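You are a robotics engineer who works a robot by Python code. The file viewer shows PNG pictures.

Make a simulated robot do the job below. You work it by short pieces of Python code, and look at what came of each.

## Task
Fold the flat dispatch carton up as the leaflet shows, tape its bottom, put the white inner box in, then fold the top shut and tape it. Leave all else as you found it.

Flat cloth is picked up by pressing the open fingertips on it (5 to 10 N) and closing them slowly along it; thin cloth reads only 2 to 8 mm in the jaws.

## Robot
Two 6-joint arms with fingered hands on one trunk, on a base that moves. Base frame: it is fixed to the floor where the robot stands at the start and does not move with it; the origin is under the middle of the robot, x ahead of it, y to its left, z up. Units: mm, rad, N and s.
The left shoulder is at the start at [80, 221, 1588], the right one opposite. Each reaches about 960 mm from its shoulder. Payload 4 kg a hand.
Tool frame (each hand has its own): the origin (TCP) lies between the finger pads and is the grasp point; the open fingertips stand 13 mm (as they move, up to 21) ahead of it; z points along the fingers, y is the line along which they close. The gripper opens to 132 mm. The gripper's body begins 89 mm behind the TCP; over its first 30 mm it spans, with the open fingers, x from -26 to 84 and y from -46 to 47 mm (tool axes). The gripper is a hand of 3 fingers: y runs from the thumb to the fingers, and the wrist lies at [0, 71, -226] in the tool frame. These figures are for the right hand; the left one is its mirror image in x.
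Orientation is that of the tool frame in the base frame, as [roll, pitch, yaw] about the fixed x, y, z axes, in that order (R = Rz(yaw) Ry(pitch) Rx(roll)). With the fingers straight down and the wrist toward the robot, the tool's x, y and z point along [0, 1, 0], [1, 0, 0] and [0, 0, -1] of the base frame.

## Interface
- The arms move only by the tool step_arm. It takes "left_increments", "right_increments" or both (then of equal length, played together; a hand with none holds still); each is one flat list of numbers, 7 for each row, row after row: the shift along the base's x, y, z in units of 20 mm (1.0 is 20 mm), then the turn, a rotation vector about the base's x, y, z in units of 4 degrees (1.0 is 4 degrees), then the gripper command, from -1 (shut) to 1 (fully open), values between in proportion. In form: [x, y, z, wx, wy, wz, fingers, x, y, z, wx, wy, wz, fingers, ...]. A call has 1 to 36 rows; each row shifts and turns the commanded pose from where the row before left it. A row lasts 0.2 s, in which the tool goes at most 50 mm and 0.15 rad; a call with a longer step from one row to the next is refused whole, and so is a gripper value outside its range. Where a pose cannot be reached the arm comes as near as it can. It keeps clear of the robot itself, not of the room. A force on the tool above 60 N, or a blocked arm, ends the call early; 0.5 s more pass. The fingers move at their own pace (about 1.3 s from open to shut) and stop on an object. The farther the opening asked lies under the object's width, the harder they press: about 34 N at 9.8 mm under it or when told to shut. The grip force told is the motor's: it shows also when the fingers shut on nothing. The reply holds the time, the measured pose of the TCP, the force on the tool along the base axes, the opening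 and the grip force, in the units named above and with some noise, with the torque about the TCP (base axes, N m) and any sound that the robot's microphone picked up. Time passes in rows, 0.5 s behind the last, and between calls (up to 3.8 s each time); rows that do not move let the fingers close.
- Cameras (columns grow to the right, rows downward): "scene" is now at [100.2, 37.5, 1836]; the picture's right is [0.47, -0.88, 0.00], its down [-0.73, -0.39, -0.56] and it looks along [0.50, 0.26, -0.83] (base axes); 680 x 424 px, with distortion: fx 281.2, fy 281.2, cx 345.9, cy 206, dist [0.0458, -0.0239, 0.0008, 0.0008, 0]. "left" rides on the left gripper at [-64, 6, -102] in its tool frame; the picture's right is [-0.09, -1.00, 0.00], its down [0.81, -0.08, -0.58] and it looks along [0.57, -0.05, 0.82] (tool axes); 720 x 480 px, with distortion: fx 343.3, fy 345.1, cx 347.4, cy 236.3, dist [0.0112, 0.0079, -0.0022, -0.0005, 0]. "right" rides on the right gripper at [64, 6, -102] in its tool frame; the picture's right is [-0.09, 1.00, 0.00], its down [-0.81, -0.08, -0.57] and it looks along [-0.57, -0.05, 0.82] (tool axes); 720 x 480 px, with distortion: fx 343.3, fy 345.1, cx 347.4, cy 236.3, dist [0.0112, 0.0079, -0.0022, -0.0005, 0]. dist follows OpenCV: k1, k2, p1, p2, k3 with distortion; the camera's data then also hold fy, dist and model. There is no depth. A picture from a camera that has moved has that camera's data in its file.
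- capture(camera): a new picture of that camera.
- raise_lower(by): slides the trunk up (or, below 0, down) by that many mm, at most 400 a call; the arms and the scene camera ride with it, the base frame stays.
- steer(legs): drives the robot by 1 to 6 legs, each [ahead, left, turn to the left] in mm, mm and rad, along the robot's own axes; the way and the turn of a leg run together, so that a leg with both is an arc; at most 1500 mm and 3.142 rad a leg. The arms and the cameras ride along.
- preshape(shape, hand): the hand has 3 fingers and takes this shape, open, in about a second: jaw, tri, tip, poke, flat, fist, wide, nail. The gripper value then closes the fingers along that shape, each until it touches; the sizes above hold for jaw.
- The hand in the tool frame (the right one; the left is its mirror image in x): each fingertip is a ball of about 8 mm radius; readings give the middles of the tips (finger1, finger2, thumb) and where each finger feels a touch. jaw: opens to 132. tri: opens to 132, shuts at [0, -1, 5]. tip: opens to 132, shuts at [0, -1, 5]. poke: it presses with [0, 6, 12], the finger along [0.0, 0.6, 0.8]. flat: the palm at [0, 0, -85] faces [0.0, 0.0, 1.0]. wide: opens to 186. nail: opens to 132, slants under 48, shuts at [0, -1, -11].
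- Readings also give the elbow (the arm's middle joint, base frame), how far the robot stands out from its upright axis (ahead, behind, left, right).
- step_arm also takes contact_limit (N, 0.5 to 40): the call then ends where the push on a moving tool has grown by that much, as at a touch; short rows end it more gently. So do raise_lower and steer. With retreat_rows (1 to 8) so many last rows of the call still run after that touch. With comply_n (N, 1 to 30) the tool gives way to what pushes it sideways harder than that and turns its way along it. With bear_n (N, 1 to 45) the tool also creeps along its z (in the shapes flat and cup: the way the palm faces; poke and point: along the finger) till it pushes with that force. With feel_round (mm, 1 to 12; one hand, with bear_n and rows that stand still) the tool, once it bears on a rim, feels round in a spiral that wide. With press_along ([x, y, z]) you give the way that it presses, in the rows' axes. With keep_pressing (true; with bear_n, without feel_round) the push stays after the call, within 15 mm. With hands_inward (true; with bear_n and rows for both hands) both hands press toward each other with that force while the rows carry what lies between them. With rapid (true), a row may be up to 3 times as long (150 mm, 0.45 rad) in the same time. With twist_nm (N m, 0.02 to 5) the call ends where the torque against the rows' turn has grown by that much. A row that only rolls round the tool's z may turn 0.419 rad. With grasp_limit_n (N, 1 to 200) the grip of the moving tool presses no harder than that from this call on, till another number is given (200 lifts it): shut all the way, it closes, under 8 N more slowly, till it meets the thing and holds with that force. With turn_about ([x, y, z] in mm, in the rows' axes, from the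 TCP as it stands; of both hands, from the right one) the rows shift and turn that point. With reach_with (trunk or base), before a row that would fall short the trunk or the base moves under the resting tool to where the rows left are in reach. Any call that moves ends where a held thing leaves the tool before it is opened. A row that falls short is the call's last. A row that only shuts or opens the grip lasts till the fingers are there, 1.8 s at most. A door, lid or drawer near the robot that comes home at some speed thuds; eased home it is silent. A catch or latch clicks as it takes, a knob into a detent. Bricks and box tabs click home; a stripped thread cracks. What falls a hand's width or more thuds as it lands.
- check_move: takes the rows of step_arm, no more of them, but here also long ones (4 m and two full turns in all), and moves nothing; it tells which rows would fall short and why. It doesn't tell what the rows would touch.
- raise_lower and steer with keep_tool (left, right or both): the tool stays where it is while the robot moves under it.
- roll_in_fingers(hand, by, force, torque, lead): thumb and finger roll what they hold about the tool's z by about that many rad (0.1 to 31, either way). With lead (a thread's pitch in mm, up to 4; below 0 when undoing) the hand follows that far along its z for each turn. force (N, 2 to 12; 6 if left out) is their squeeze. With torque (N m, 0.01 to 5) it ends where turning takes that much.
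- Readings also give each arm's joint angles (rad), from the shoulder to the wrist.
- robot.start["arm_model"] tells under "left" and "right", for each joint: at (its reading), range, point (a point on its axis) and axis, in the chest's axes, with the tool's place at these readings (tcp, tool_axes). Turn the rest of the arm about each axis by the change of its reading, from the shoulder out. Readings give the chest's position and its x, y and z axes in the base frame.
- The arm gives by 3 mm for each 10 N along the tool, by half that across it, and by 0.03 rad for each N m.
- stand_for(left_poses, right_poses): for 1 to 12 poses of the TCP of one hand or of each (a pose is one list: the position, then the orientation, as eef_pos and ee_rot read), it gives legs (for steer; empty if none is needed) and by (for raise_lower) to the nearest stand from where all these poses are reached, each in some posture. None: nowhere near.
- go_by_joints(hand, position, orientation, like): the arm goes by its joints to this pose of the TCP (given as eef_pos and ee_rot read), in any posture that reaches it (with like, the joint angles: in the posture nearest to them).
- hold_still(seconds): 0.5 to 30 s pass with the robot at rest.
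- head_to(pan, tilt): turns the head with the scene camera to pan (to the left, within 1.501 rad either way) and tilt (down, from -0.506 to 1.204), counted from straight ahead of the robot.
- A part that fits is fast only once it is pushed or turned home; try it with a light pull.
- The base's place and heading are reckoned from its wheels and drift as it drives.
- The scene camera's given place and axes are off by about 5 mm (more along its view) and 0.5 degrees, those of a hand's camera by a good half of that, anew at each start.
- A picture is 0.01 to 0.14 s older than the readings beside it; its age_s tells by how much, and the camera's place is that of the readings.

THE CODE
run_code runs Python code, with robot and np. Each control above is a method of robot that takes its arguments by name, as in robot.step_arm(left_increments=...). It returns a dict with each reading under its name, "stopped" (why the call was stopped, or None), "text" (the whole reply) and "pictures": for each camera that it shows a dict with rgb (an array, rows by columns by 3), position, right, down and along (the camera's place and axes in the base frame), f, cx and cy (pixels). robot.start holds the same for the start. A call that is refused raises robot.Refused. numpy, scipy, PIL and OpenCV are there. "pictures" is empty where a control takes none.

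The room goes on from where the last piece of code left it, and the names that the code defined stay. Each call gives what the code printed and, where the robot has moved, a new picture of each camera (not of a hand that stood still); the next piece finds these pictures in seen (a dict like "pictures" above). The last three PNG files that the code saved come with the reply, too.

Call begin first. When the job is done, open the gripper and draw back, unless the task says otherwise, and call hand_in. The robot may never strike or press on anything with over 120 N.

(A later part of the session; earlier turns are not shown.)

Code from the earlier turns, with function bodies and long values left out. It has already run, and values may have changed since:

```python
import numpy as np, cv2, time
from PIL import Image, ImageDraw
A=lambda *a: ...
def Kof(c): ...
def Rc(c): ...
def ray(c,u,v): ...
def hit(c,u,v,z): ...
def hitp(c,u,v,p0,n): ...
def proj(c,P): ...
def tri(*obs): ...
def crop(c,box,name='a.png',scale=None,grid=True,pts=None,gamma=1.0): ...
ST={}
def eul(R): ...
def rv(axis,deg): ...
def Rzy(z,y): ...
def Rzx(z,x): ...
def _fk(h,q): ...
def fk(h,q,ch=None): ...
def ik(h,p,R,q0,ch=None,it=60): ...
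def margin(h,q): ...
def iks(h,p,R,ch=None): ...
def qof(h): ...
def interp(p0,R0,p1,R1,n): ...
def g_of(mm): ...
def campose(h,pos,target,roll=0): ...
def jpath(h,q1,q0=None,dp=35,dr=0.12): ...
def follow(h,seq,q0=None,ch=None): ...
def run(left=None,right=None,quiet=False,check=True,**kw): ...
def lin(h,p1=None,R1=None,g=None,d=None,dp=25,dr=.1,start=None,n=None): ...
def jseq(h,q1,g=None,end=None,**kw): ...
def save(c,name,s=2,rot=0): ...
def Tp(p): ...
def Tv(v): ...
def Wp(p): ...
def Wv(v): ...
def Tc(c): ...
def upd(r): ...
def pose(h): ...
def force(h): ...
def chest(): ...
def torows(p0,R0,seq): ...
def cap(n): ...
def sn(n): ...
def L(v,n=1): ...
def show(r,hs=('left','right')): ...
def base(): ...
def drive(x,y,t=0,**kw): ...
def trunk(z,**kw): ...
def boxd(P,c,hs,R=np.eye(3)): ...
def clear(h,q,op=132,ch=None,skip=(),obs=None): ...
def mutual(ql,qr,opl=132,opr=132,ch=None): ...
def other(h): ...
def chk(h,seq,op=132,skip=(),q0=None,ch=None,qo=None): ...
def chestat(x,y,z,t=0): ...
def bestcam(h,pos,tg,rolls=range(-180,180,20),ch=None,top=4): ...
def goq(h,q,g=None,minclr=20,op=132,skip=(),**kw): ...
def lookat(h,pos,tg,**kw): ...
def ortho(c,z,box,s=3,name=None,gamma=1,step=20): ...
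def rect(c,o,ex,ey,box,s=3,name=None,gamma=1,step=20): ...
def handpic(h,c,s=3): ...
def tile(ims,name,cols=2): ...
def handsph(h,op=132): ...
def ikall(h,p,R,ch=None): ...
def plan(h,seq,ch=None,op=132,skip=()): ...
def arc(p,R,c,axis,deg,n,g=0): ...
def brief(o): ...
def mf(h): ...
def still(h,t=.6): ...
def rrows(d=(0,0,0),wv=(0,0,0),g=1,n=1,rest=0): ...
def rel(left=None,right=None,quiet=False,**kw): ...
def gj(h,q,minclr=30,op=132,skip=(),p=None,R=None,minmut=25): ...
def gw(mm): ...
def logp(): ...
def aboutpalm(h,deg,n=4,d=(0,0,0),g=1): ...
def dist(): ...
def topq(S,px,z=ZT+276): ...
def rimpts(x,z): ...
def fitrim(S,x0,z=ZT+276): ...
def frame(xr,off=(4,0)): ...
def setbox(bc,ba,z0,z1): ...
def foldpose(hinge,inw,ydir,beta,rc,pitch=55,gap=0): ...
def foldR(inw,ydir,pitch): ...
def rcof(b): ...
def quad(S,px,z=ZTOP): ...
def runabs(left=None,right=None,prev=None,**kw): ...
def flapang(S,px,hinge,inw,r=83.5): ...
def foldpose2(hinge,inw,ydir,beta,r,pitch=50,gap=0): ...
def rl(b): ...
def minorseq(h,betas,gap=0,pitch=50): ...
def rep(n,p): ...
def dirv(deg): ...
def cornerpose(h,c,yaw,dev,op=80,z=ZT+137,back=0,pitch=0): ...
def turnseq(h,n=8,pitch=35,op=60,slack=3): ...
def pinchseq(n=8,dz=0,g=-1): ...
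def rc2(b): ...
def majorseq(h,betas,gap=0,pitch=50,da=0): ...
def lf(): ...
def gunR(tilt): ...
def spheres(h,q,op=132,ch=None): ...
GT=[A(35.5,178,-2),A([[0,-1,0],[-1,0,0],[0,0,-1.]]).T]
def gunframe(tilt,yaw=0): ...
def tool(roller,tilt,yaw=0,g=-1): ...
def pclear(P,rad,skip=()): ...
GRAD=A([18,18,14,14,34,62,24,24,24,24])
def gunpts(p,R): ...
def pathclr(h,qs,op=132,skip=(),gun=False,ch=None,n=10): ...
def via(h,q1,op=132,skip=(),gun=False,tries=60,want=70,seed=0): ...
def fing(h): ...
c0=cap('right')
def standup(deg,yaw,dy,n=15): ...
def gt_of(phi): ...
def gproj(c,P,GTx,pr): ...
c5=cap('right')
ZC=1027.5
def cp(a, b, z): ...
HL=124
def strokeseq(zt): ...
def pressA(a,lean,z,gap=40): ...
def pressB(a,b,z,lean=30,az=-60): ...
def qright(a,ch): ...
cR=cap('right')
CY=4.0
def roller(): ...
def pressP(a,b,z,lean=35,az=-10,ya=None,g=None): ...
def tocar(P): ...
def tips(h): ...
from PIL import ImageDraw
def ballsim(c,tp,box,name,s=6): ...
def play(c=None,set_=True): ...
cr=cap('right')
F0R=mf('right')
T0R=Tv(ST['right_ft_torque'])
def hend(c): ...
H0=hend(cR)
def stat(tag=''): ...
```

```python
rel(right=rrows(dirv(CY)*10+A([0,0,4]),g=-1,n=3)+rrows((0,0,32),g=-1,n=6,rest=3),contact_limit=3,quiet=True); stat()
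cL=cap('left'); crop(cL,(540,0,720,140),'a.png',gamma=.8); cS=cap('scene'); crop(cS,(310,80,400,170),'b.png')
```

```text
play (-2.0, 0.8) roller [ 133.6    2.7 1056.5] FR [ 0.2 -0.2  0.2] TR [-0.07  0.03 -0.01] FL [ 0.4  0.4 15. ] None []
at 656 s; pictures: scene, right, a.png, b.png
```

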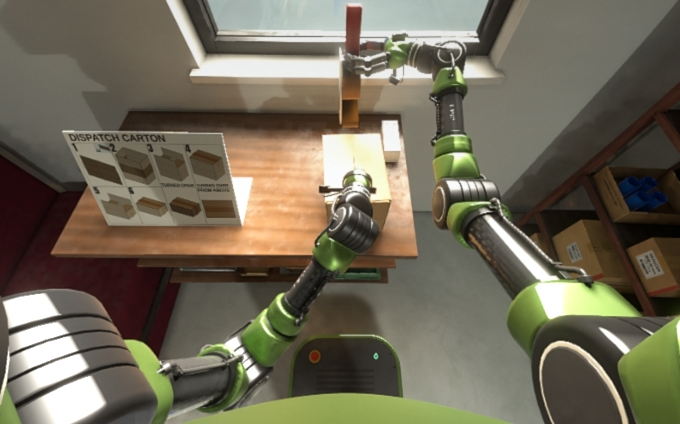

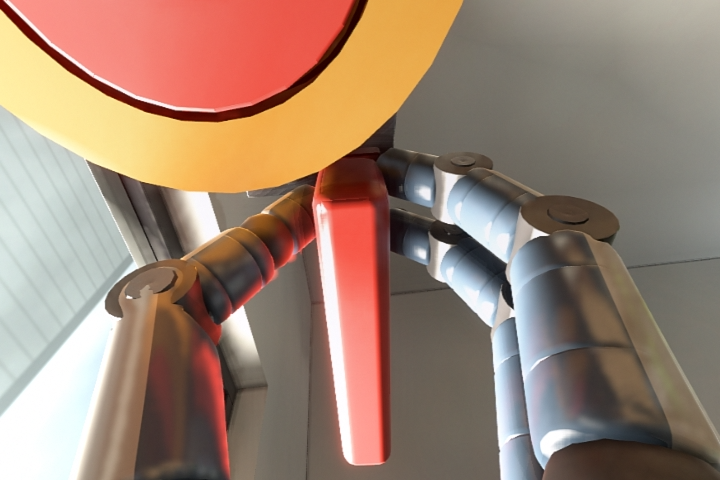

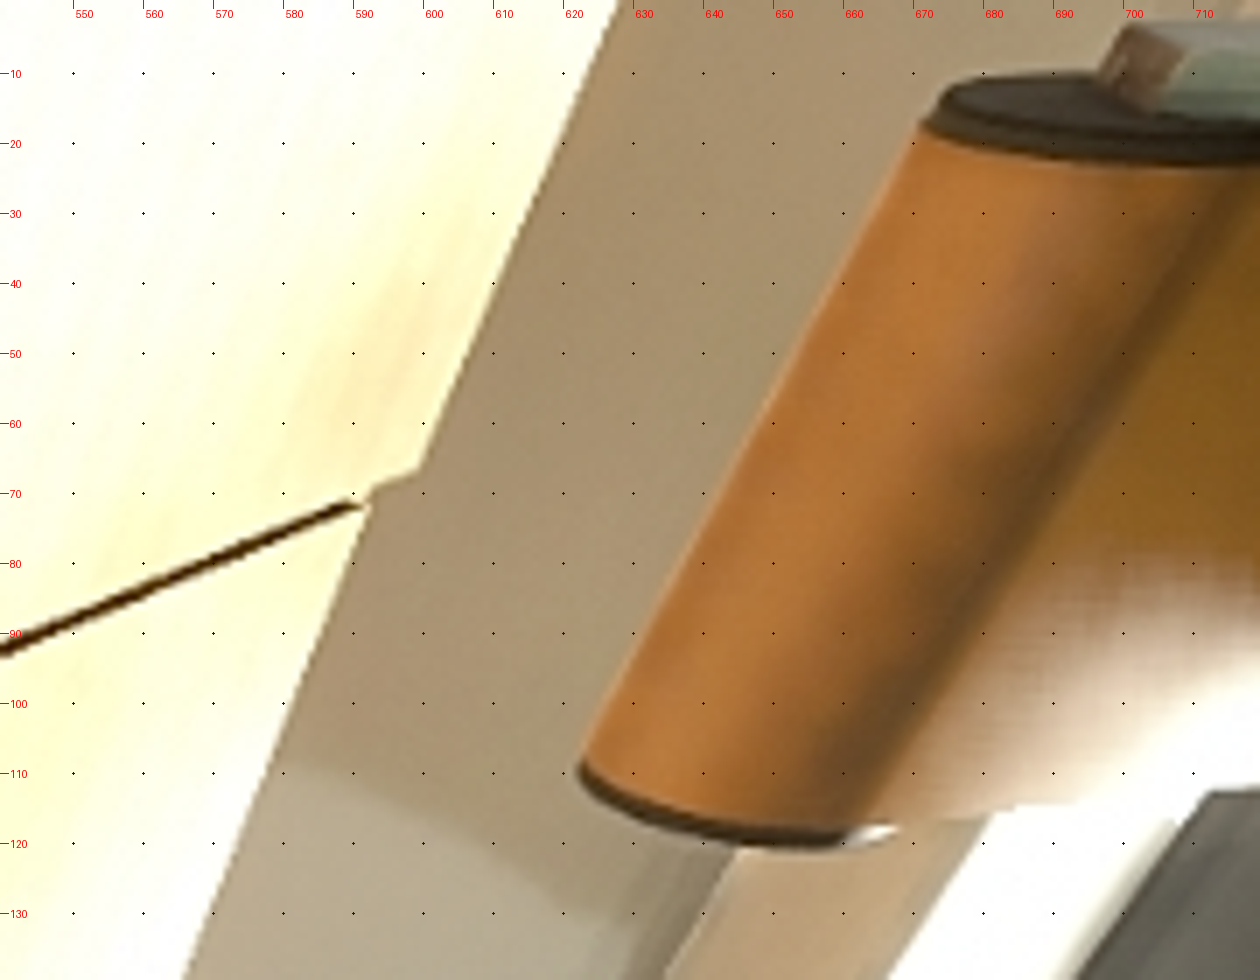

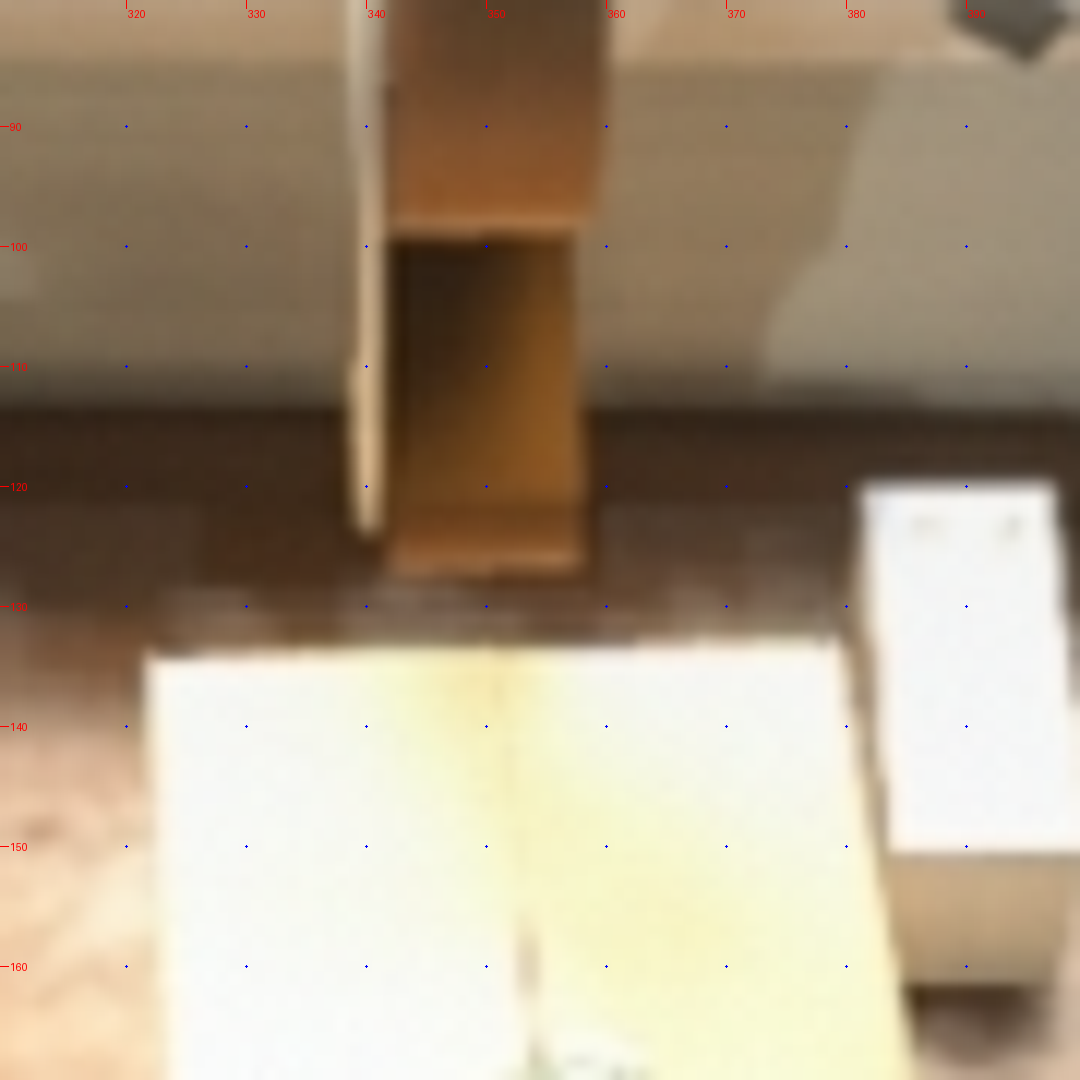

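```python
WY=2.2
p1,R1,_=tool(cp(HL+12+12,0,ZC+25),10,WY); p2,R2,_=tool(cp(HL+12+6,0,ZC-48),25,WY)
s=lin('right',p1,R1,-1,dp=12,dr=.05); s+=lin('right',p2,R2,-1,dp=12,dr=.05,start=(p1,R1))
print(chk('right',s,op=20,skip=('carton',)),pclear(gunpts(p2,R2),GRAD,('carton',)))
run(right=s+[s[-1]]*3,contact_limit=4); F0R=mf('right'); T0R=Tv(ST['right_ft_torque']); stat()
```

```text
{'err': np.float64(44.8), 'mar': 0.27, 'clr': (121, 'sill', 10), 'mut': (101, 19, 27), 'q': [0.01, 0.99, 0.0, 0.53, -2.03, 0.96, 0.53]} (56, 'sill')
Traceback (most recent call last):
  File "code140", line 5, in <module>
    run(right=s+[s[-1]]*3,contact_limit=4); F0R=mf('right'); T0R=Tv(ST['right_ft_torque']); stat()
    ~~~^^^^^^^^^^^^^^^^^^^^^^^^^^^^^^^^^^^
Exception: right unreachable [(7, np.float64(5.6), np.float64(0.011), [0.02, 1.15, 0.0, 0.32, -1.81, 0.95, 0.22]), (8, np.float64(10.4), np.float64(0.019), [0.01, 1.01, 0.0, 0.59, -1.93, 0.97, 0.41]), (9, np.float64(44.8), np.float64(0.108), [0.01, 1.03, 0.0, 0.53, -1.94, 0.95, 0.41])]
at 656 s; pictures: none, as the robot has not moved
```

```python
pL,RL=pose('left')
def okq(h,p,R,ch,sg): 
    s=[q for q in ikall(h,p,R,ch) if q[5]*sg>0]; return s[0] if s else None
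for b in [(-360,218,0),(-330,218,0),(-360,218,.2),(-340,200,.2),(-340,170,.3),(-320,170,.3),(-320,200,.25)]:
    for cz in (1425,1380):
        ch=chestat(b[0],b[1],cz,b[2])
        ql=okq('left',pL,RL,ch,-1)
        out=[]
        for t in (25,45):
            q=okq('right',*tool(cp(HL+12+6,0,ZC-48),t,WY)[:2],ch,1)
            out.append(None if q is None else (round(margin('right',q),2),round(q[3],2),clear('right',q,20,ch,('carton',))[0]))
        q=okq('right',*tool(cp(-30,0,ZC+12),0,CY)[:2],ch,1)
        print(b,cz,'L',None if ql is None else (round(margin('left',ql),2),np.round(ql,2)),'R',out,None if q is None or ql is None else (round(margin('right',q),2),mutual(ql,q,8,20,ch)[0]))
```

```text
(-360, 218, 0) 1425 L (0.36, array([-0.84, -0.1 ,  0.  ,  2.2 , -0.83, -1.06, -2.42])) R [None, None] (0.65, 92)
(-360, 218, 0) 1380 L (0.28, array([-0.84, -0.03,  0.  ,  2.29, -0.78, -1.16, -2.53])) R [(0.18, np.float64(0.21), 79), None] (0.6, 92)
(-330, 218, 0) 1425 L (0.31, array([-0.92, -0.15,  0.  ,  2.25, -0.9 , -1.11, -2.37])) R [(0.56, np.float64(0.6), 78), None] (0.55, 92)
(-330, 218, 0) 1380 L (0.23, array([-0.92, -0.08,  0.  ,  2.34, -0.85, -1.21, -2.49])) R [(0.73, np.float64(0.77), 78), None] (0.5, 92)
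(-360, 218, 0.2) 1425 L (0.47, array([-0.97,  0.  ,  0.  ,  2.1 , -0.77, -1.01, -2.46])) R [(0.7, np.float64(0.74), 78), None] (0.52, 92)
(-360, 218, 0.2) 1380 L (0.39, array([-0.97,  0.06,  0.  ,  2.17, -0.72, -1.11, -2.57])) R [(0.82, np.float64(0.88), 78), None] (0.46, 92)
(-340, 200, 0.2) 1425 L (0.39, array([-0.97, -0.07,  0.  ,  2.17, -0.77, -1.02, -2.47])) R [(0.83, np.float64(0.91), 78), None] (0.45, 92)
(-340, 200, 0.2) 1380 L (0.31, array([-0.97, -0.  ,  0.  ,  2.25, -0.72, -1.12, -2.58])) R [(0.78, np.float64(1.03), 78), None] (0.39, 92)
(-340, 170, 0.3) 1425 L (0.39, array([-0.96, -0.07,  0.  ,  2.17, -0.67, -0.95, -2.55])) R [(0.79, np.float64(1.05), 78), None] (0.39, 92)
(-340, 170, 0.3) 1380 L (0.31, array([-0.96, -0.01,  0.  ,  2.26, -0.61, -1.07, -2.65])) R [(0.74, np.float64(1.15), 78), (0.45, np.float64(0.49), 13)] (0.33, 92)
(-320, 170, 0.3) 1425 L (0.35, array([-1.  , -0.11,  0.  ,  2.22, -0.71, -0.98, -2.52])) R [(0.77, np.float64(1.17), 78), (0.5, np.float64(0.54), 13)] (0.33, 92)
(-320, 170, 0.3) 1380 L (0.27, array([-1.  , -0.05,  0.  ,  2.3 , -0.65, -1.09, -2.63])) R [(0.73, np.float64(1.26), 78), (0.69, np.float64(0.75), 13)] (0.27, 92)
(-320, 200, 0.25) 1425 L (0.38, array([-1.04, -0.08,  0.  ,  2.19, -0.79, -1.03, -2.45])) R [(0.8, np.float64(1.11), 78), (0.23, np.float64(0.27), 13)] (0.36, 92)
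(-320, 200, 0.25) 1380 L (0.3, array([-1.04, -0.02,  0.  ,  2.27, -0.74, -1.13, -2.56])) R [(0.75, np.float64(1.21), 78), (0.6, np.float64(0.64), 13)] (0.3, 92)
at 656 s; pictures: none, as the robot has not moved
```

```python
p1,R1,_=tool(cp(HL+12+7,0,ZC+15),4,WY); p2,R2,_=tool(cp(HL+12+3,0,ZC-48),7,WY)
s=lin('right',p1,R1,-1,dp=12,dr=.05); s+=lin('right',p2,R2,-1,dp=12,dr=.05,start=(p1,R1))
print(chk('right',s,op=20,skip=('carton',)))
run(right=s+[s[-1]]*3,contact_limit=4); stat()
for i in range(8):
    rel(right=rrows(dirv(CY)*-4,g=-1,n=2,rest=4),quiet=True); stat()
    if (mf('right')-F0R)[0]>4.3 or play()[1]>8.5: break
```

```text
{'err': np.float64(0.0), 'mar': 0.56, 'clr': (144, 'sill', 10), 'mut': (101, 19, 27), 'q': [0.02, 0.95, 0.0, 0.59, -1.75, 0.95, 0.12]}
t 660.5 stopped None
  right [401.8, 206.9, 1157.1] z [-0.06, 0.99, -0.1] y [-0.99, -0.05, 0.14] F [1.2, -0.1, -3.8] T [0.03, 0.02, -0.03] open 18.7 ff 33.5 q [0.02, 0.92, 0.0, 0.65, -1.77, 0.96, 0.16]
  + left_mean force [0.15, 0.22, 14.73]
  + left_touch [[-12.8, 16.4, 11.2], [12.2, 17.4, 10.7], None]
  + right_mean force [0.03, -0.03, -4.03]
  + right_touch [[11.6, 10.1, 4.0], [-10.9, 9.2, 4.1], [0.1, -12.1, 3.0]]
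 play (-1.7, 1.1) roller [137.3  -2.1 980.2] FR [ 0.1 -0.   0.2] TR [-0.02 -0.05 -0.03] FL [ 0.2  0.2 14.7] None []
 play (-1.7, 1.1) roller [135.4  -1.4 980.4] FR [ 0.1 -0.4 -0. ] TR [-0.02 -0.05  0.01] FL [ 0.7 -0.1 14.6] None []
 play (-1.2, 2.1) roller [135.2  -3.4 980. ] FR [0.6 0.1 0.6] TR [-0.02 -0.16  0.03] FL [ 0.5 -0.1 14.8] None []
 play (-1.2, 2.9) roller [134.4  -3.3 977.7] FR [1.4 0.1 0.3] TR [-0.   -0.21 -0.03] FL [ 0.5  0.2 15. ] None []
 play (-1.0, 4.2) roller [134.3  -5.4 975.6] FR [ 2.1 -0.2  0.1] TR [-0.04 -0.36  0.02] FL [ 0.2 -0.  15.1] None []
 play (-1.0, 5.0) roller [133.2  -4.4 975. ] FR [2.6 0.3 0.6] TR [ 0.01 -0.46  0.  ] FL [-0.  -0.2 15.1] None []
 play (-0.5, 6.1) roller [134.1  -5.3 974.5] FR [ 3.4 -0.1  0.4] TR [-0.01 -0.52 -0.01] FL [-0.2  0.1 15. ] None []
 play (-0.2, 7.1) roller [134.1  -7.7 975. ] FR [ 3.5  0.1 -0.1] TR [-0.06 -0.58  0.02] FL [-0.4 -0.1 14.6] None []
 play (-0.5, 8.2) roller [132.6  -7.9 973.2] FR [3.8 0.2 0.5] TR [ 0.   -0.65 -0.03] FL [-0.5 -0.1 15.3] None []
at 671 s; pictures: scene, right
```

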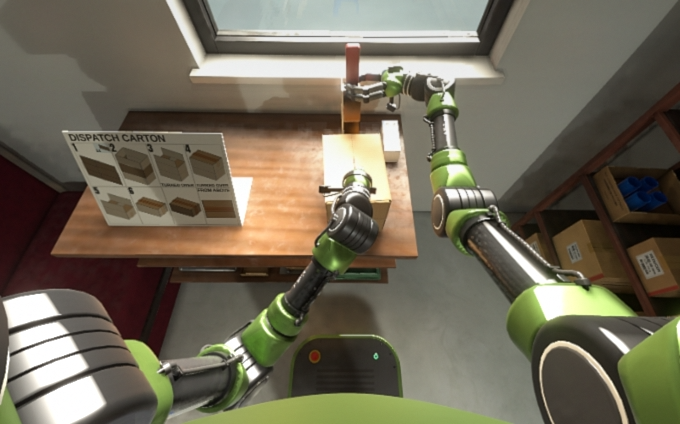

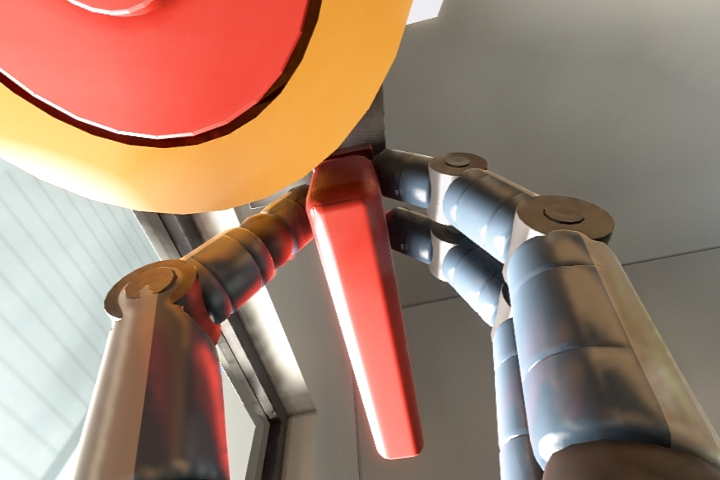

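```python
for i in range(2):
    rel(right=rrows((0,0,5),g=-1,n=2,rest=5),quiet=True); stat()
fing('right')
```

```text
play (-0.5, 8.4) roller [132.6  -6.6 978.3] FR [ 3.7  0.2 -0.3] TR [-0.04 -0.63  0.01] FL [-0.9  0.2 15.5] None []
 play (-0.5, 8.2) roller [134.2  -6.4 983.6] FR [ 3.8  0.2 -0.1] TR [ 0.02 -0.58 -0.01] FL [-0.5 -0.  15. ] None []
{'finger_force': 34.3, 'fingertips': [[11.8, 13.0, 4.1], [-11.9, 14.9, 5.1], [0.3, -18.5, 2.9]], 'touch': [[11.3, 8.1, 4.1], [-11.4, 11.2, 4.7], [0.9, -13.5, 3.6]]}
at 675 s; pictures: scene, right
```

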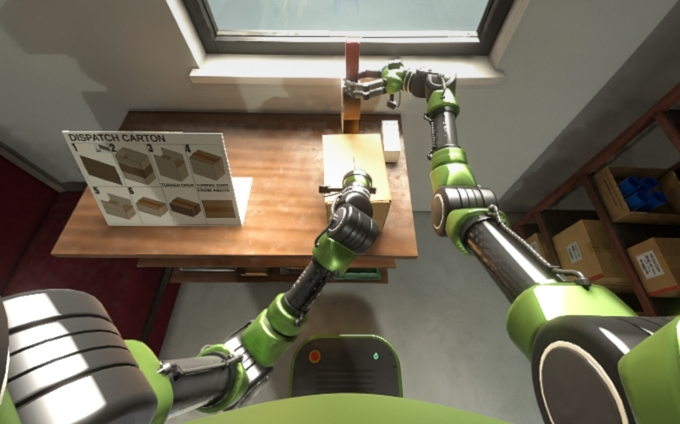

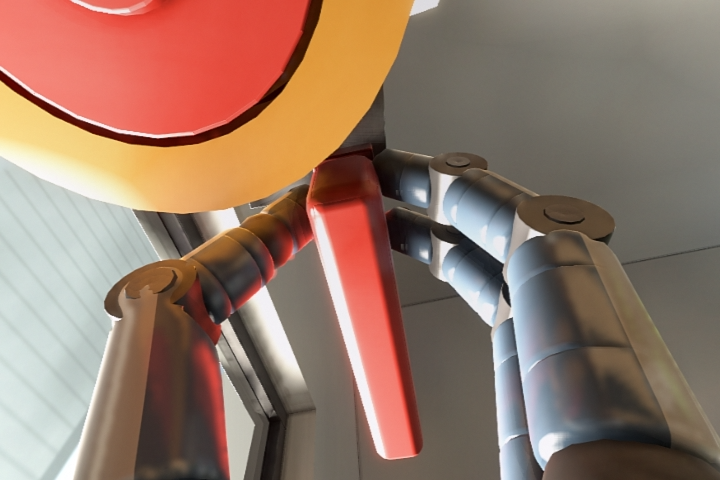

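```python
for i in range(4):
    rel(right=rrows(wv=dirv(CY+90)*1.3,g=-1,n=2,rest=6),quiet=True); stat()
    if (mf('right')-F0R)[0]>5.3: break
fing('right')
def gtilt():
    p,R=pose('right'); G=R@GT[1].T; return round(float(np.degrees(np.arctan2(G[:,1]@dirv(CY),G[2,1]))),1),round(float(np.degrees(np.arcsin(G[2,2]))),1)
print(gtilt())
```

```text
play (-0.5, 9.2) roller [132.2  -6.4 983.4] FR [ 3.9  0.3 -0.1] TR [ 0.02 -0.68  0.01] FL [-1.   0.  15.2] None []
 play (-0.2, 9.5) roller [128.7  -7.3 983.8] FR [4.5 0.2 0.2] TR [ 0.01 -0.76  0.03] FL [-0.8 -0.2 15.6] None [('heard', 'rip')]
 play (7.3, -2.4) roller [  89.4  -28.7 1000.7] FR [4.8 0.  0.4] TR [-0.05 -0.85  0.01] FL [-1.3 -0.2 15.1] None [('heard', 'rip')]
 play (-1.5, -0.8) roller [ 91.1  -2.  998. ] FR [4.9 0.1 0.2] TR [-0.09 -0.81  0.07] FL [-1.5  0.3 15.2] None [('heard', 'rip')]
{'finger_force': 34.0, 'fingertips': [[11.7, 12.1, 3.3], [-11.9, 16.4, 5.0], [-0.5, -18.7, 4.5]], 'touch': [[10.7, 7.1, 3.6], [-12.1, 11.1, 5.4], [1.5, -12.4, 4.1]]}
(12.3, 0.6)
at 682 s; pictures: scene, right
```

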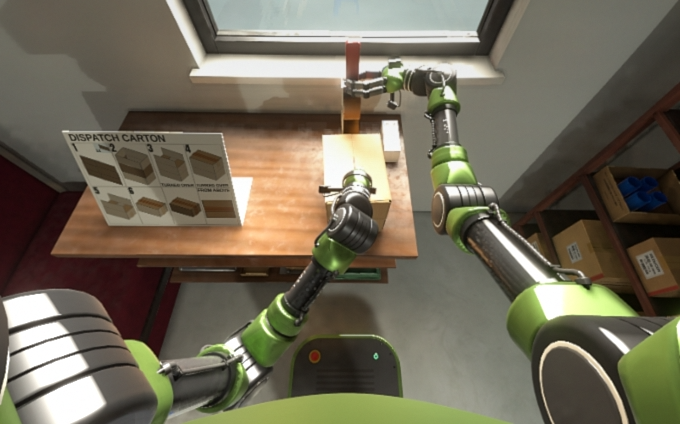

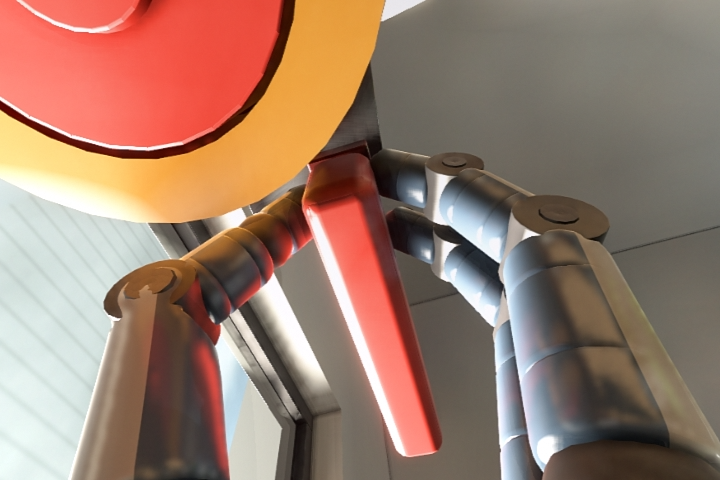

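```python
def hend(c):
    im=c['rgb'].astype(float); red=(im[...,0]-im[...,1])/(im[...,0]+im[...,1]+20)
    row=red[415:425,335:485].mean(0); u=335+int(np.argmin(row[2:]-row[:-2]))+1
    du=int((u-387)*.12)
    col=red[425:480,u-18+du:u-8+du].mean(1); v=425+int(np.argmin(col[2:]-col[:-2]))+1
    return u,v
H0=hend(cR); print(H0)
def stat(tag=''):
    pl=play(); 
    print(tag,'play',A(pl),'roller',roller(),'tilt',gtilt(),'FR',(mf('right')-F0R).round(1),'TR',(Tv(ST['right_ft_torque'])-T0R).round(2),'FL',mf('left').round(1),ST.get('stopped'), ST.pop('heard',''))
stat()
for i in range(2):
    rel(right=rrows((0,0,5),g=-1,n=2,rest=5),quiet=True); stat()
fing('right')
```

```text
(337, 429)
 play [-5.6 26.3] roller [176.5   9.  982.1] tilt (-14.6, -3.4) FR [4.9 0.1 0.2] TR [-0.09 -0.81  0.07] FL [-1.5  0.3 15.2] None rip
 play [-6.1 26.3] roller [175.8  11.  985.6] tilt (-14.4, -4.0) FR [ 4.8 -0.1 -0.2] TR [ 0.03 -0.84  0.05] FL [-1.8 -0.3 15.4] None rip
 play [-6.3 26.3] roller [176.2  11.9 989.7] tilt (-14.4, -4.3) FR [ 4.7 -0.1 -0.6] TR [-0.03 -0.81  0.03] FL [-1.9 -0.1 15.1] None 
{'finger_force': 33.8, 'fingertips': [[11.7, 12.1, 3.3], [-11.9, 16.4, 5.0], [-0.5, -18.7, 4.5]], 'touch': [[10.5, 7.0, 4.0], [-12.2, 11.9, 5.4], [0.9, -13.1, 3.8]]}
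at 686 s; pictures: scene, right
```

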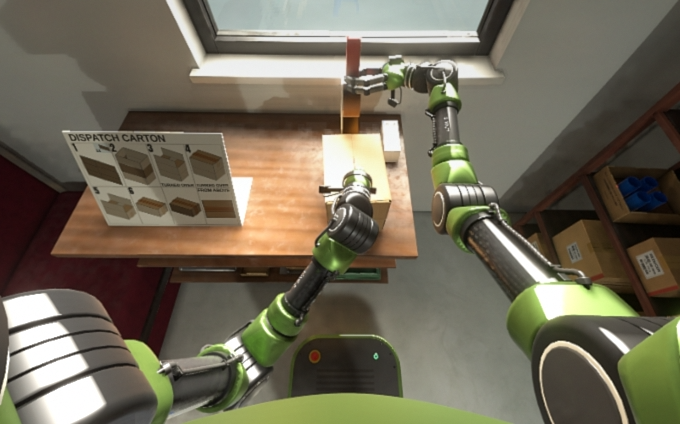

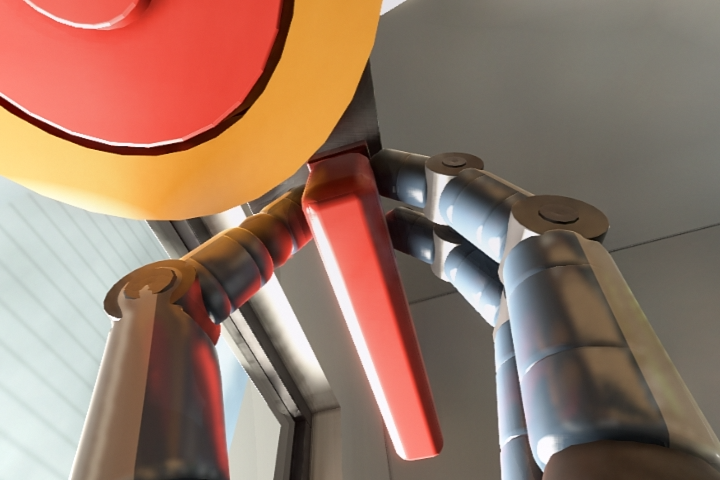

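```python
def hend(c):
    im=c['rgb'].astype(float); red=(im[...,0]-im[...,1])/(im[...,0]+im[...,1]+20)
    red=red*(np.abs(im[...,1]-im[...,2])<.25*im[...,0])
    m=(red[400:480,300:490]>.2).astype(np.uint8)
    n,lab,st,_=cv2.connectedComponentsWithStats(m); k=1+int(np.argmax(st[1:,4])); m=lab==k
    v=int(np.where(m.sum(1)>10)[0].max()); u=int(np.where(m[max(v-14,0)])[0].max())
    return 300+u,400+v
H0=hend(cR); print(H0,hend(cr),hend(cap('right')))
stat()
for i in range(3):
    rel(right=rrows((0,0,6),g=-1,n=2,rest=5),quiet=True); stat()
```

```text
(386, 454) (385, 461) (442, 456)
 play [-0.5 14.7] roller [138.9  -6.2 991.7] tilt (-2.9, 1.3) FR [ 4.7 -0.1 -0.6] TR [-0.03 -0.81  0.03] FL [-1.9 -0.1 15.1] None 
 play [-0.7 14.7] roller [137.1  -6.  998.1] tilt (-3.0, 1.2) FR [ 4.5  0.2 -0.4] TR [-0.03 -0.78  0.04] FL [-2.3  0.2 15. ] None 
 play [-0.7 14.7] roller [ 138.3   -6.1 1004. ] tilt (-3.0, 1.2) FR [ 4.5  0.2 -0.3] TR [-0.03 -0.81  0.07] FL [-2.   0.2 15.5] None 
 play [-0.5 14.7] roller [ 138.4   -7.5 1010.3] tilt (-2.9, 1.3) FR [ 4.7 -0.  -0.2] TR [-0.01 -0.83  0.08] FL [-1.8  0.3 15.3] None rip
at 690 s; pictures: scene, right
```

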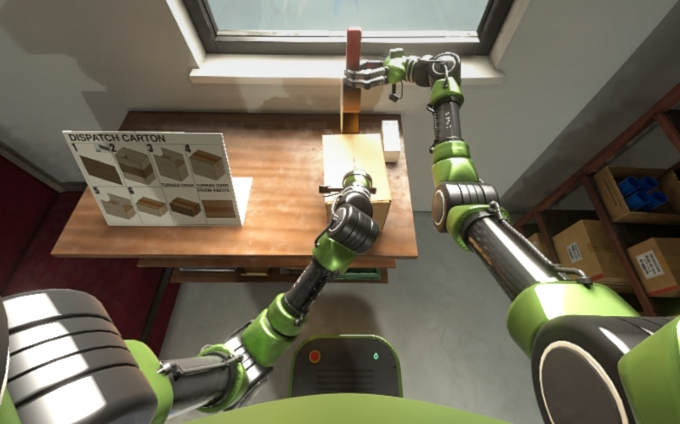

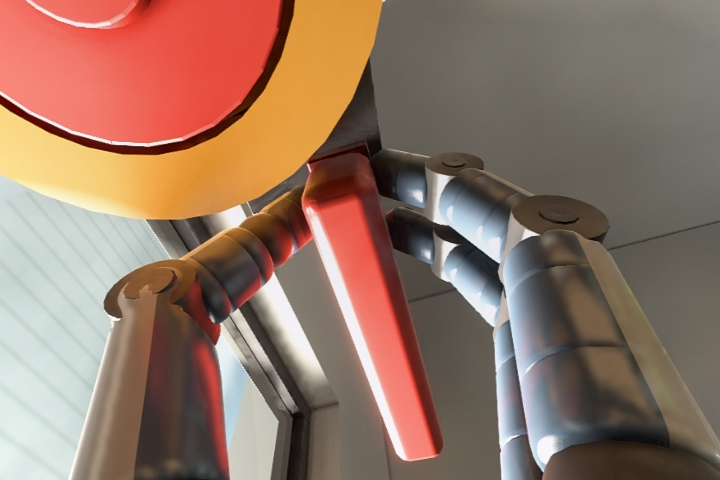

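```python
rel(right=rrows((0,0,12),g=-1,n=4,rest=4),quiet=True); stat()
for d in (5,4,2.5):
    rel(right=rrows(wv=dirv(CY+90)*-d,g=-1,n=4,rest=4),quiet=True); stat()
cL=cap('left'); crop(cL,(540,0,720,140),'a.png',gamma=.8); cS=cap('scene'); crop(cS,(310,80,400,170),'b.png')
```

```text
play [-0.7 14.7] roller [ 138.8   -4.7 1023.6] tilt (-2.9, 1.0) FR [ 4.6  0.4 -0.1] TR [-0.   -0.83  0.05] FL [-2.4 -0.1 15.6] None 
 play [-1.5 10.8] roller [ 138.4   -2.8 1021.7] tilt (-3.0, 0.8) FR [ 2.3 -0.   0.7] TR [-0.07 -0.34  0.03] FL [-0.9  0.4 14.4] None 
 play [-3.7  7.4] roller [ 139.7    4.4 1021.1] tilt (-3.3, -1.7) FR [ 0.6 -0.1  0.1] TR [-0.02 -0.08  0.01] FL [-1.   0.  14.8] None 
 play [-4.4  6.3] roller [ 145.2    6.7 1020.5] tilt (-5.0, -2.4) FR [-0.1  0.2  0.1] TR [-0.04  0.04  0.03] FL [-0.7 -0.1 15. ] None
at 697 s; pictures: scene, right, a.png, b.png
```

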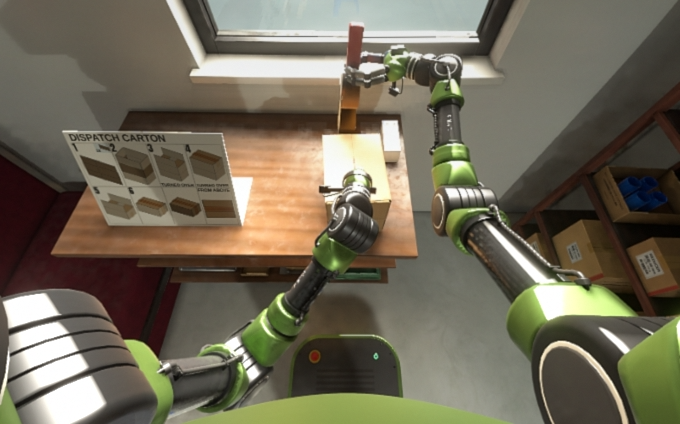

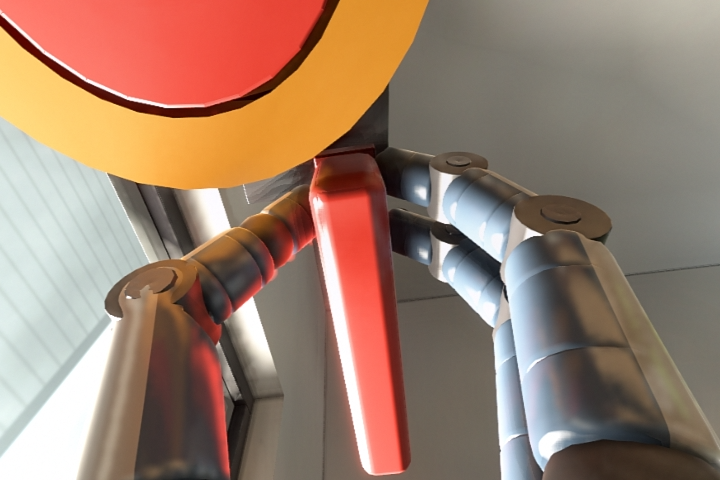

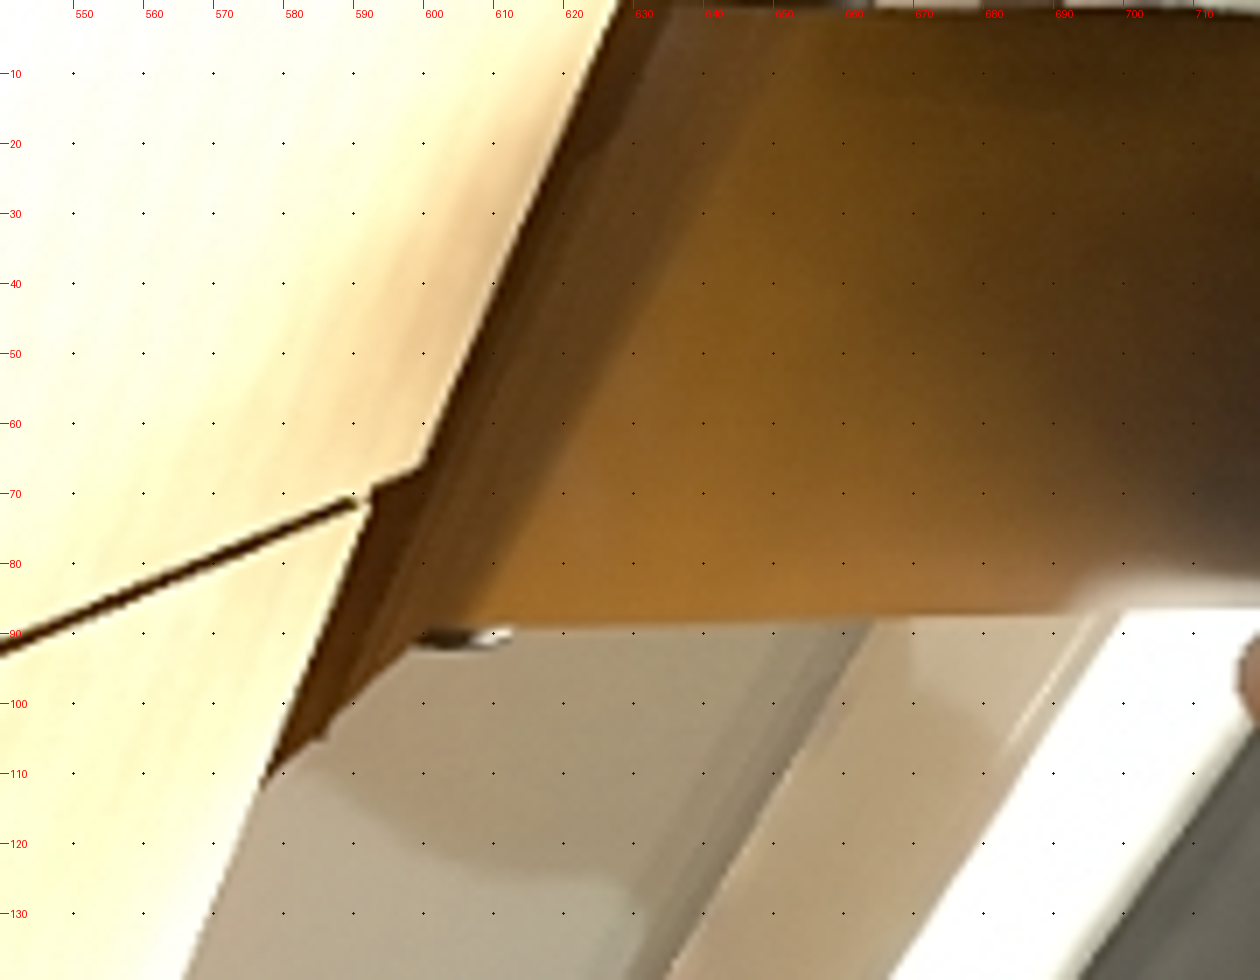

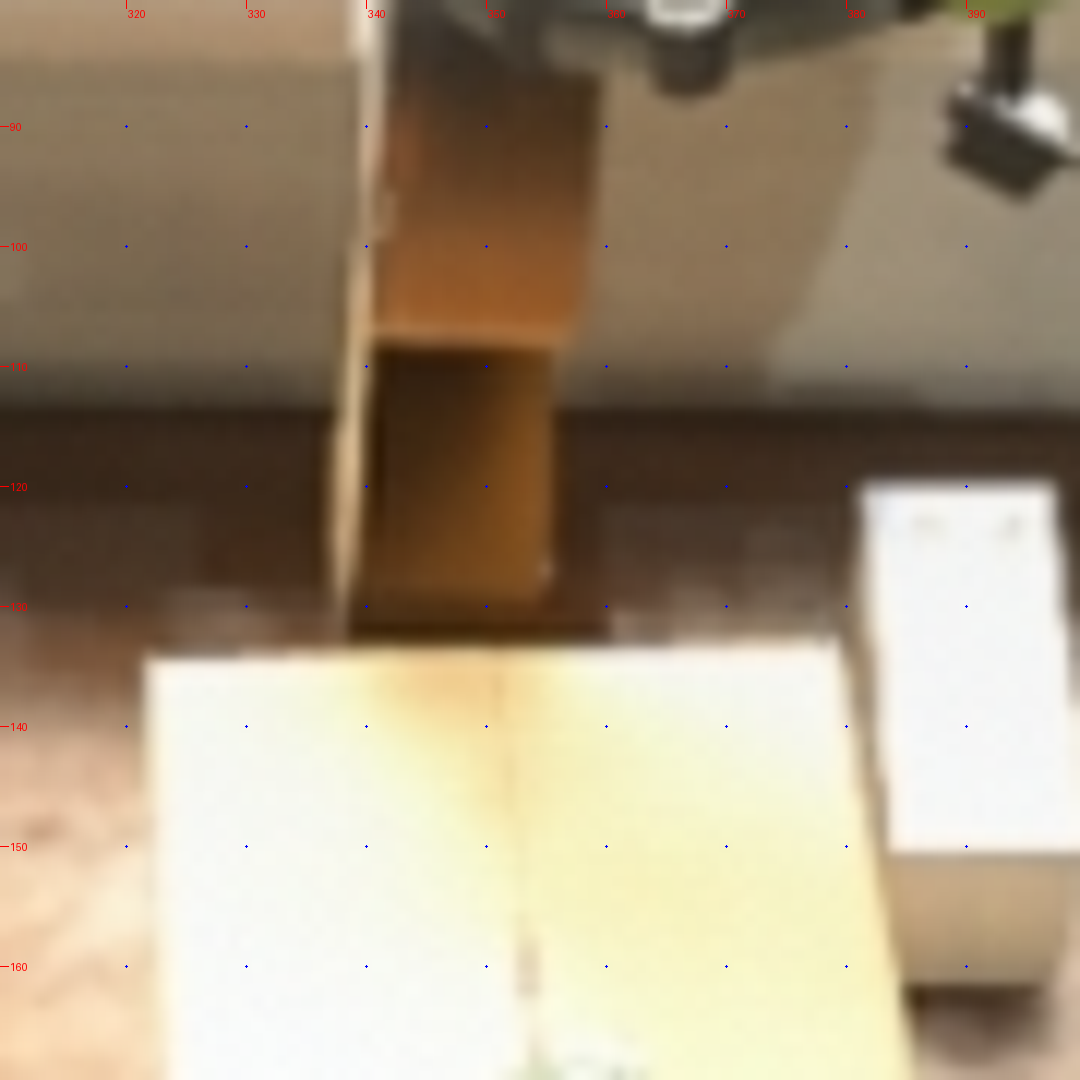

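```python
p1,R1,_=tool(cp(139,-2,1034),-5,CY); p2,R2,_=tool(cp(130,-2,1043),-5,CY)
s=lin('right',p1,R1,-1,dp=5,dr=.03); s+=lin('right',p2,R2,-1,dp=5,dr=.03,start=(p1,R1))
run(right=s+[s[-1]]*4,quiet=True,contact_limit=3); stat()
def seeroll(boxL=(520,0,720,160),boxS=(310,80,400,170)):
    cL=cap('left'); cS=cap('scene'); pr=pose('right')
    th=np.radians(np.arange(0,360,30)); ring=lambda z: np.c_[12*np.cos(th),12*np.sin(th),np.full(12,z)]
    P=np.r_[ring(-25),ring(25)]
    for c,box,name in((cL,boxL,'a.png'),(cS,boxS,'b.png')):
        s=max(2,1100//(box[2]-box[0]))
        im=Image.fromarray((255*(c['rgb']/255.)**.85).astype(np.uint8)).crop(box).resize(((box[2]-box[0])*s,(box[3]-box[1])*s),Image.BICUBIC); d=ImageDraw.Draw(im)
        for u,v in gproj(c,P,GT,pr): d.ellipse([(u+.5-box[0])*s-2,(v+.5-box[1])*s-2,(u+.5-box[0])*s+2,(v+.5-box[1])*s+2],fill=(0,255,255))
        im.save(name)
    return cL,cS
cL,cS=seeroll()
```

```text
play [-4.4  6.3] roller [ 128.3   -2.5 1043.4] tilt (-4.9, -0.0) FR [0.1 0.  0.1] TR [0.   0.03 0.01] FL [-0.6  0.1 15.4] None
at 700 s; pictures: scene, right, a.png, b.png
```

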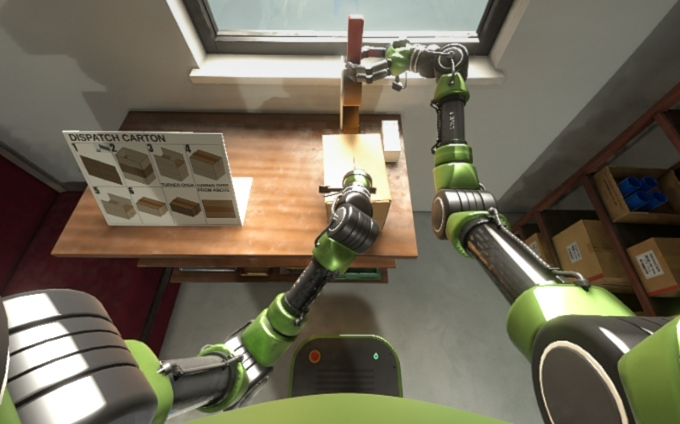

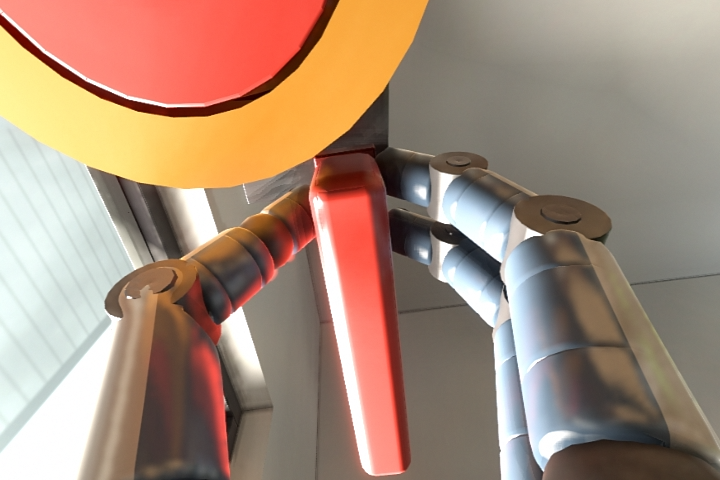

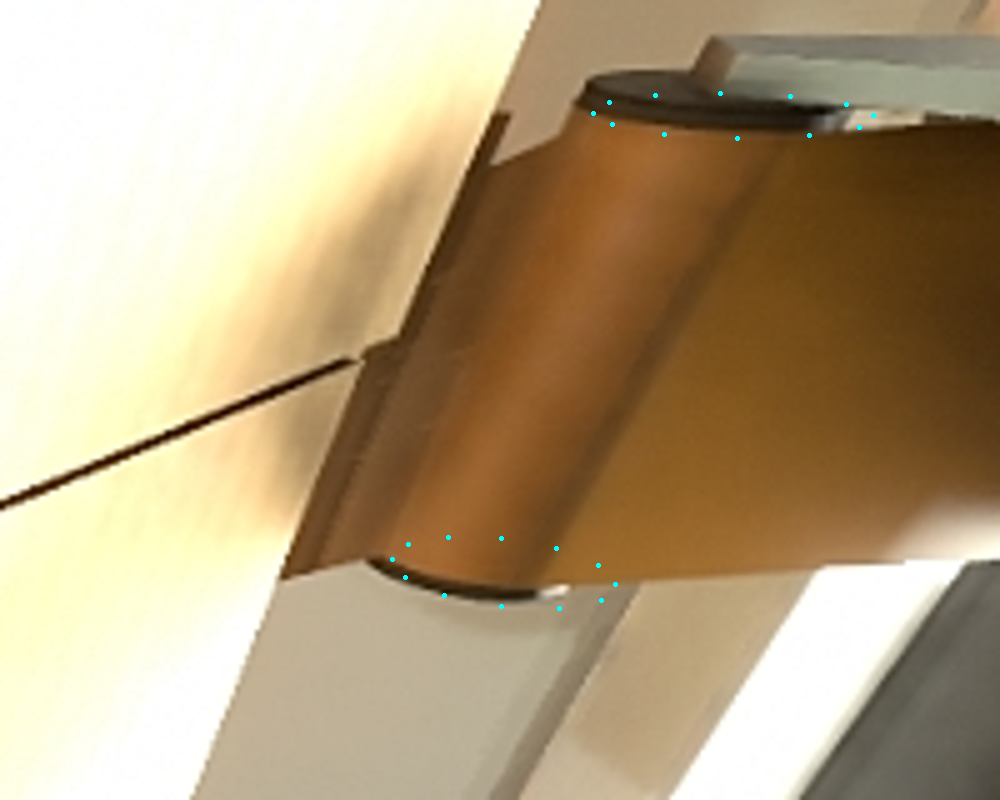

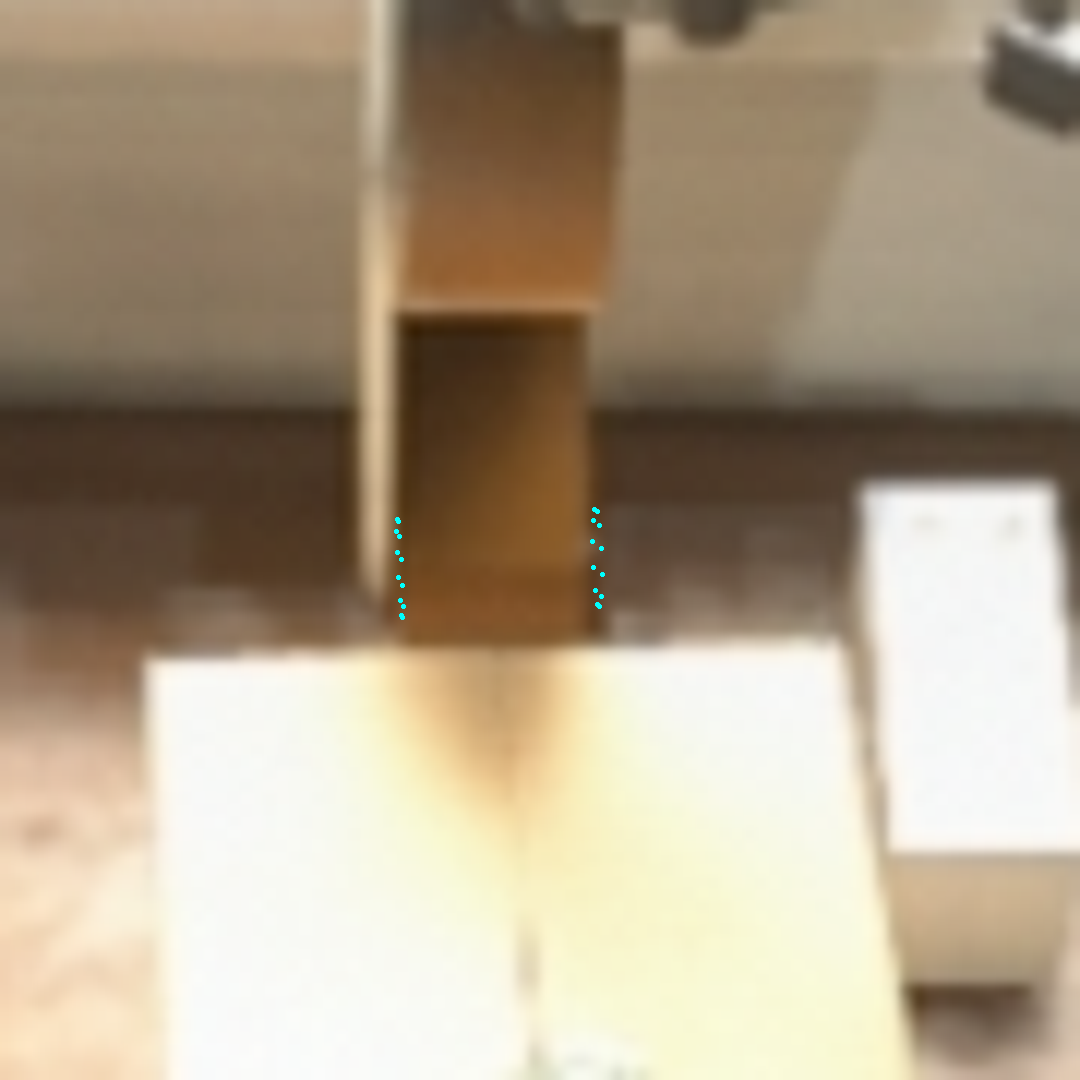

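```python
rel(right=rrows(dirv(CY)*-10,g=-1,n=3)+rrows((0,0,-4),g=-1,n=2,rest=4),quiet=True,contact_limit=5); stat()
for i in range(6):
    fz=(mf('right')-F0R)[2]
    if fz>6.2: break
    rel(right=rrows((0,0,-2),g=-1,n=1,rest=4),quiet=True); stat()
cL,cS=seeroll()
```

```text
play [-3.9  6.1] roller [ 117.6   -4.5 1039.5] tilt (-4.7, 0.5) FR [0.3 0.1 0.3] TR [-0.05  0.05  0.  ] FL [-0.9 -0.1 15. ] None 
 play [-3.9  5.8] roller [ 117.5   -3.6 1038. ] tilt (-4.4, 0.5) FR [0.2 0.2 0.9] TR [-0.05  0.04 -0.02] FL [ 0.3 -0.1 14.6] None 
 play [-3.2  5. ] roller [ 114.5   -6.4 1038.5] tilt (-3.6, 1.2) FR [0.5 0.4 4.2] TR [-0.07  0.13 -0.03] FL [-0.5 -0.2 15. ] None rip
 play [-2.9  4.5] roller [ 112.1   -6.9 1038.3] tilt (-3.0, 1.4) FR [0.8 0.4 8.6] TR [-0.02  0.08 -0.02] FL [-0.6 -0.  14.7] None
at 706 s; pictures: scene, right, a.png, b.png
```

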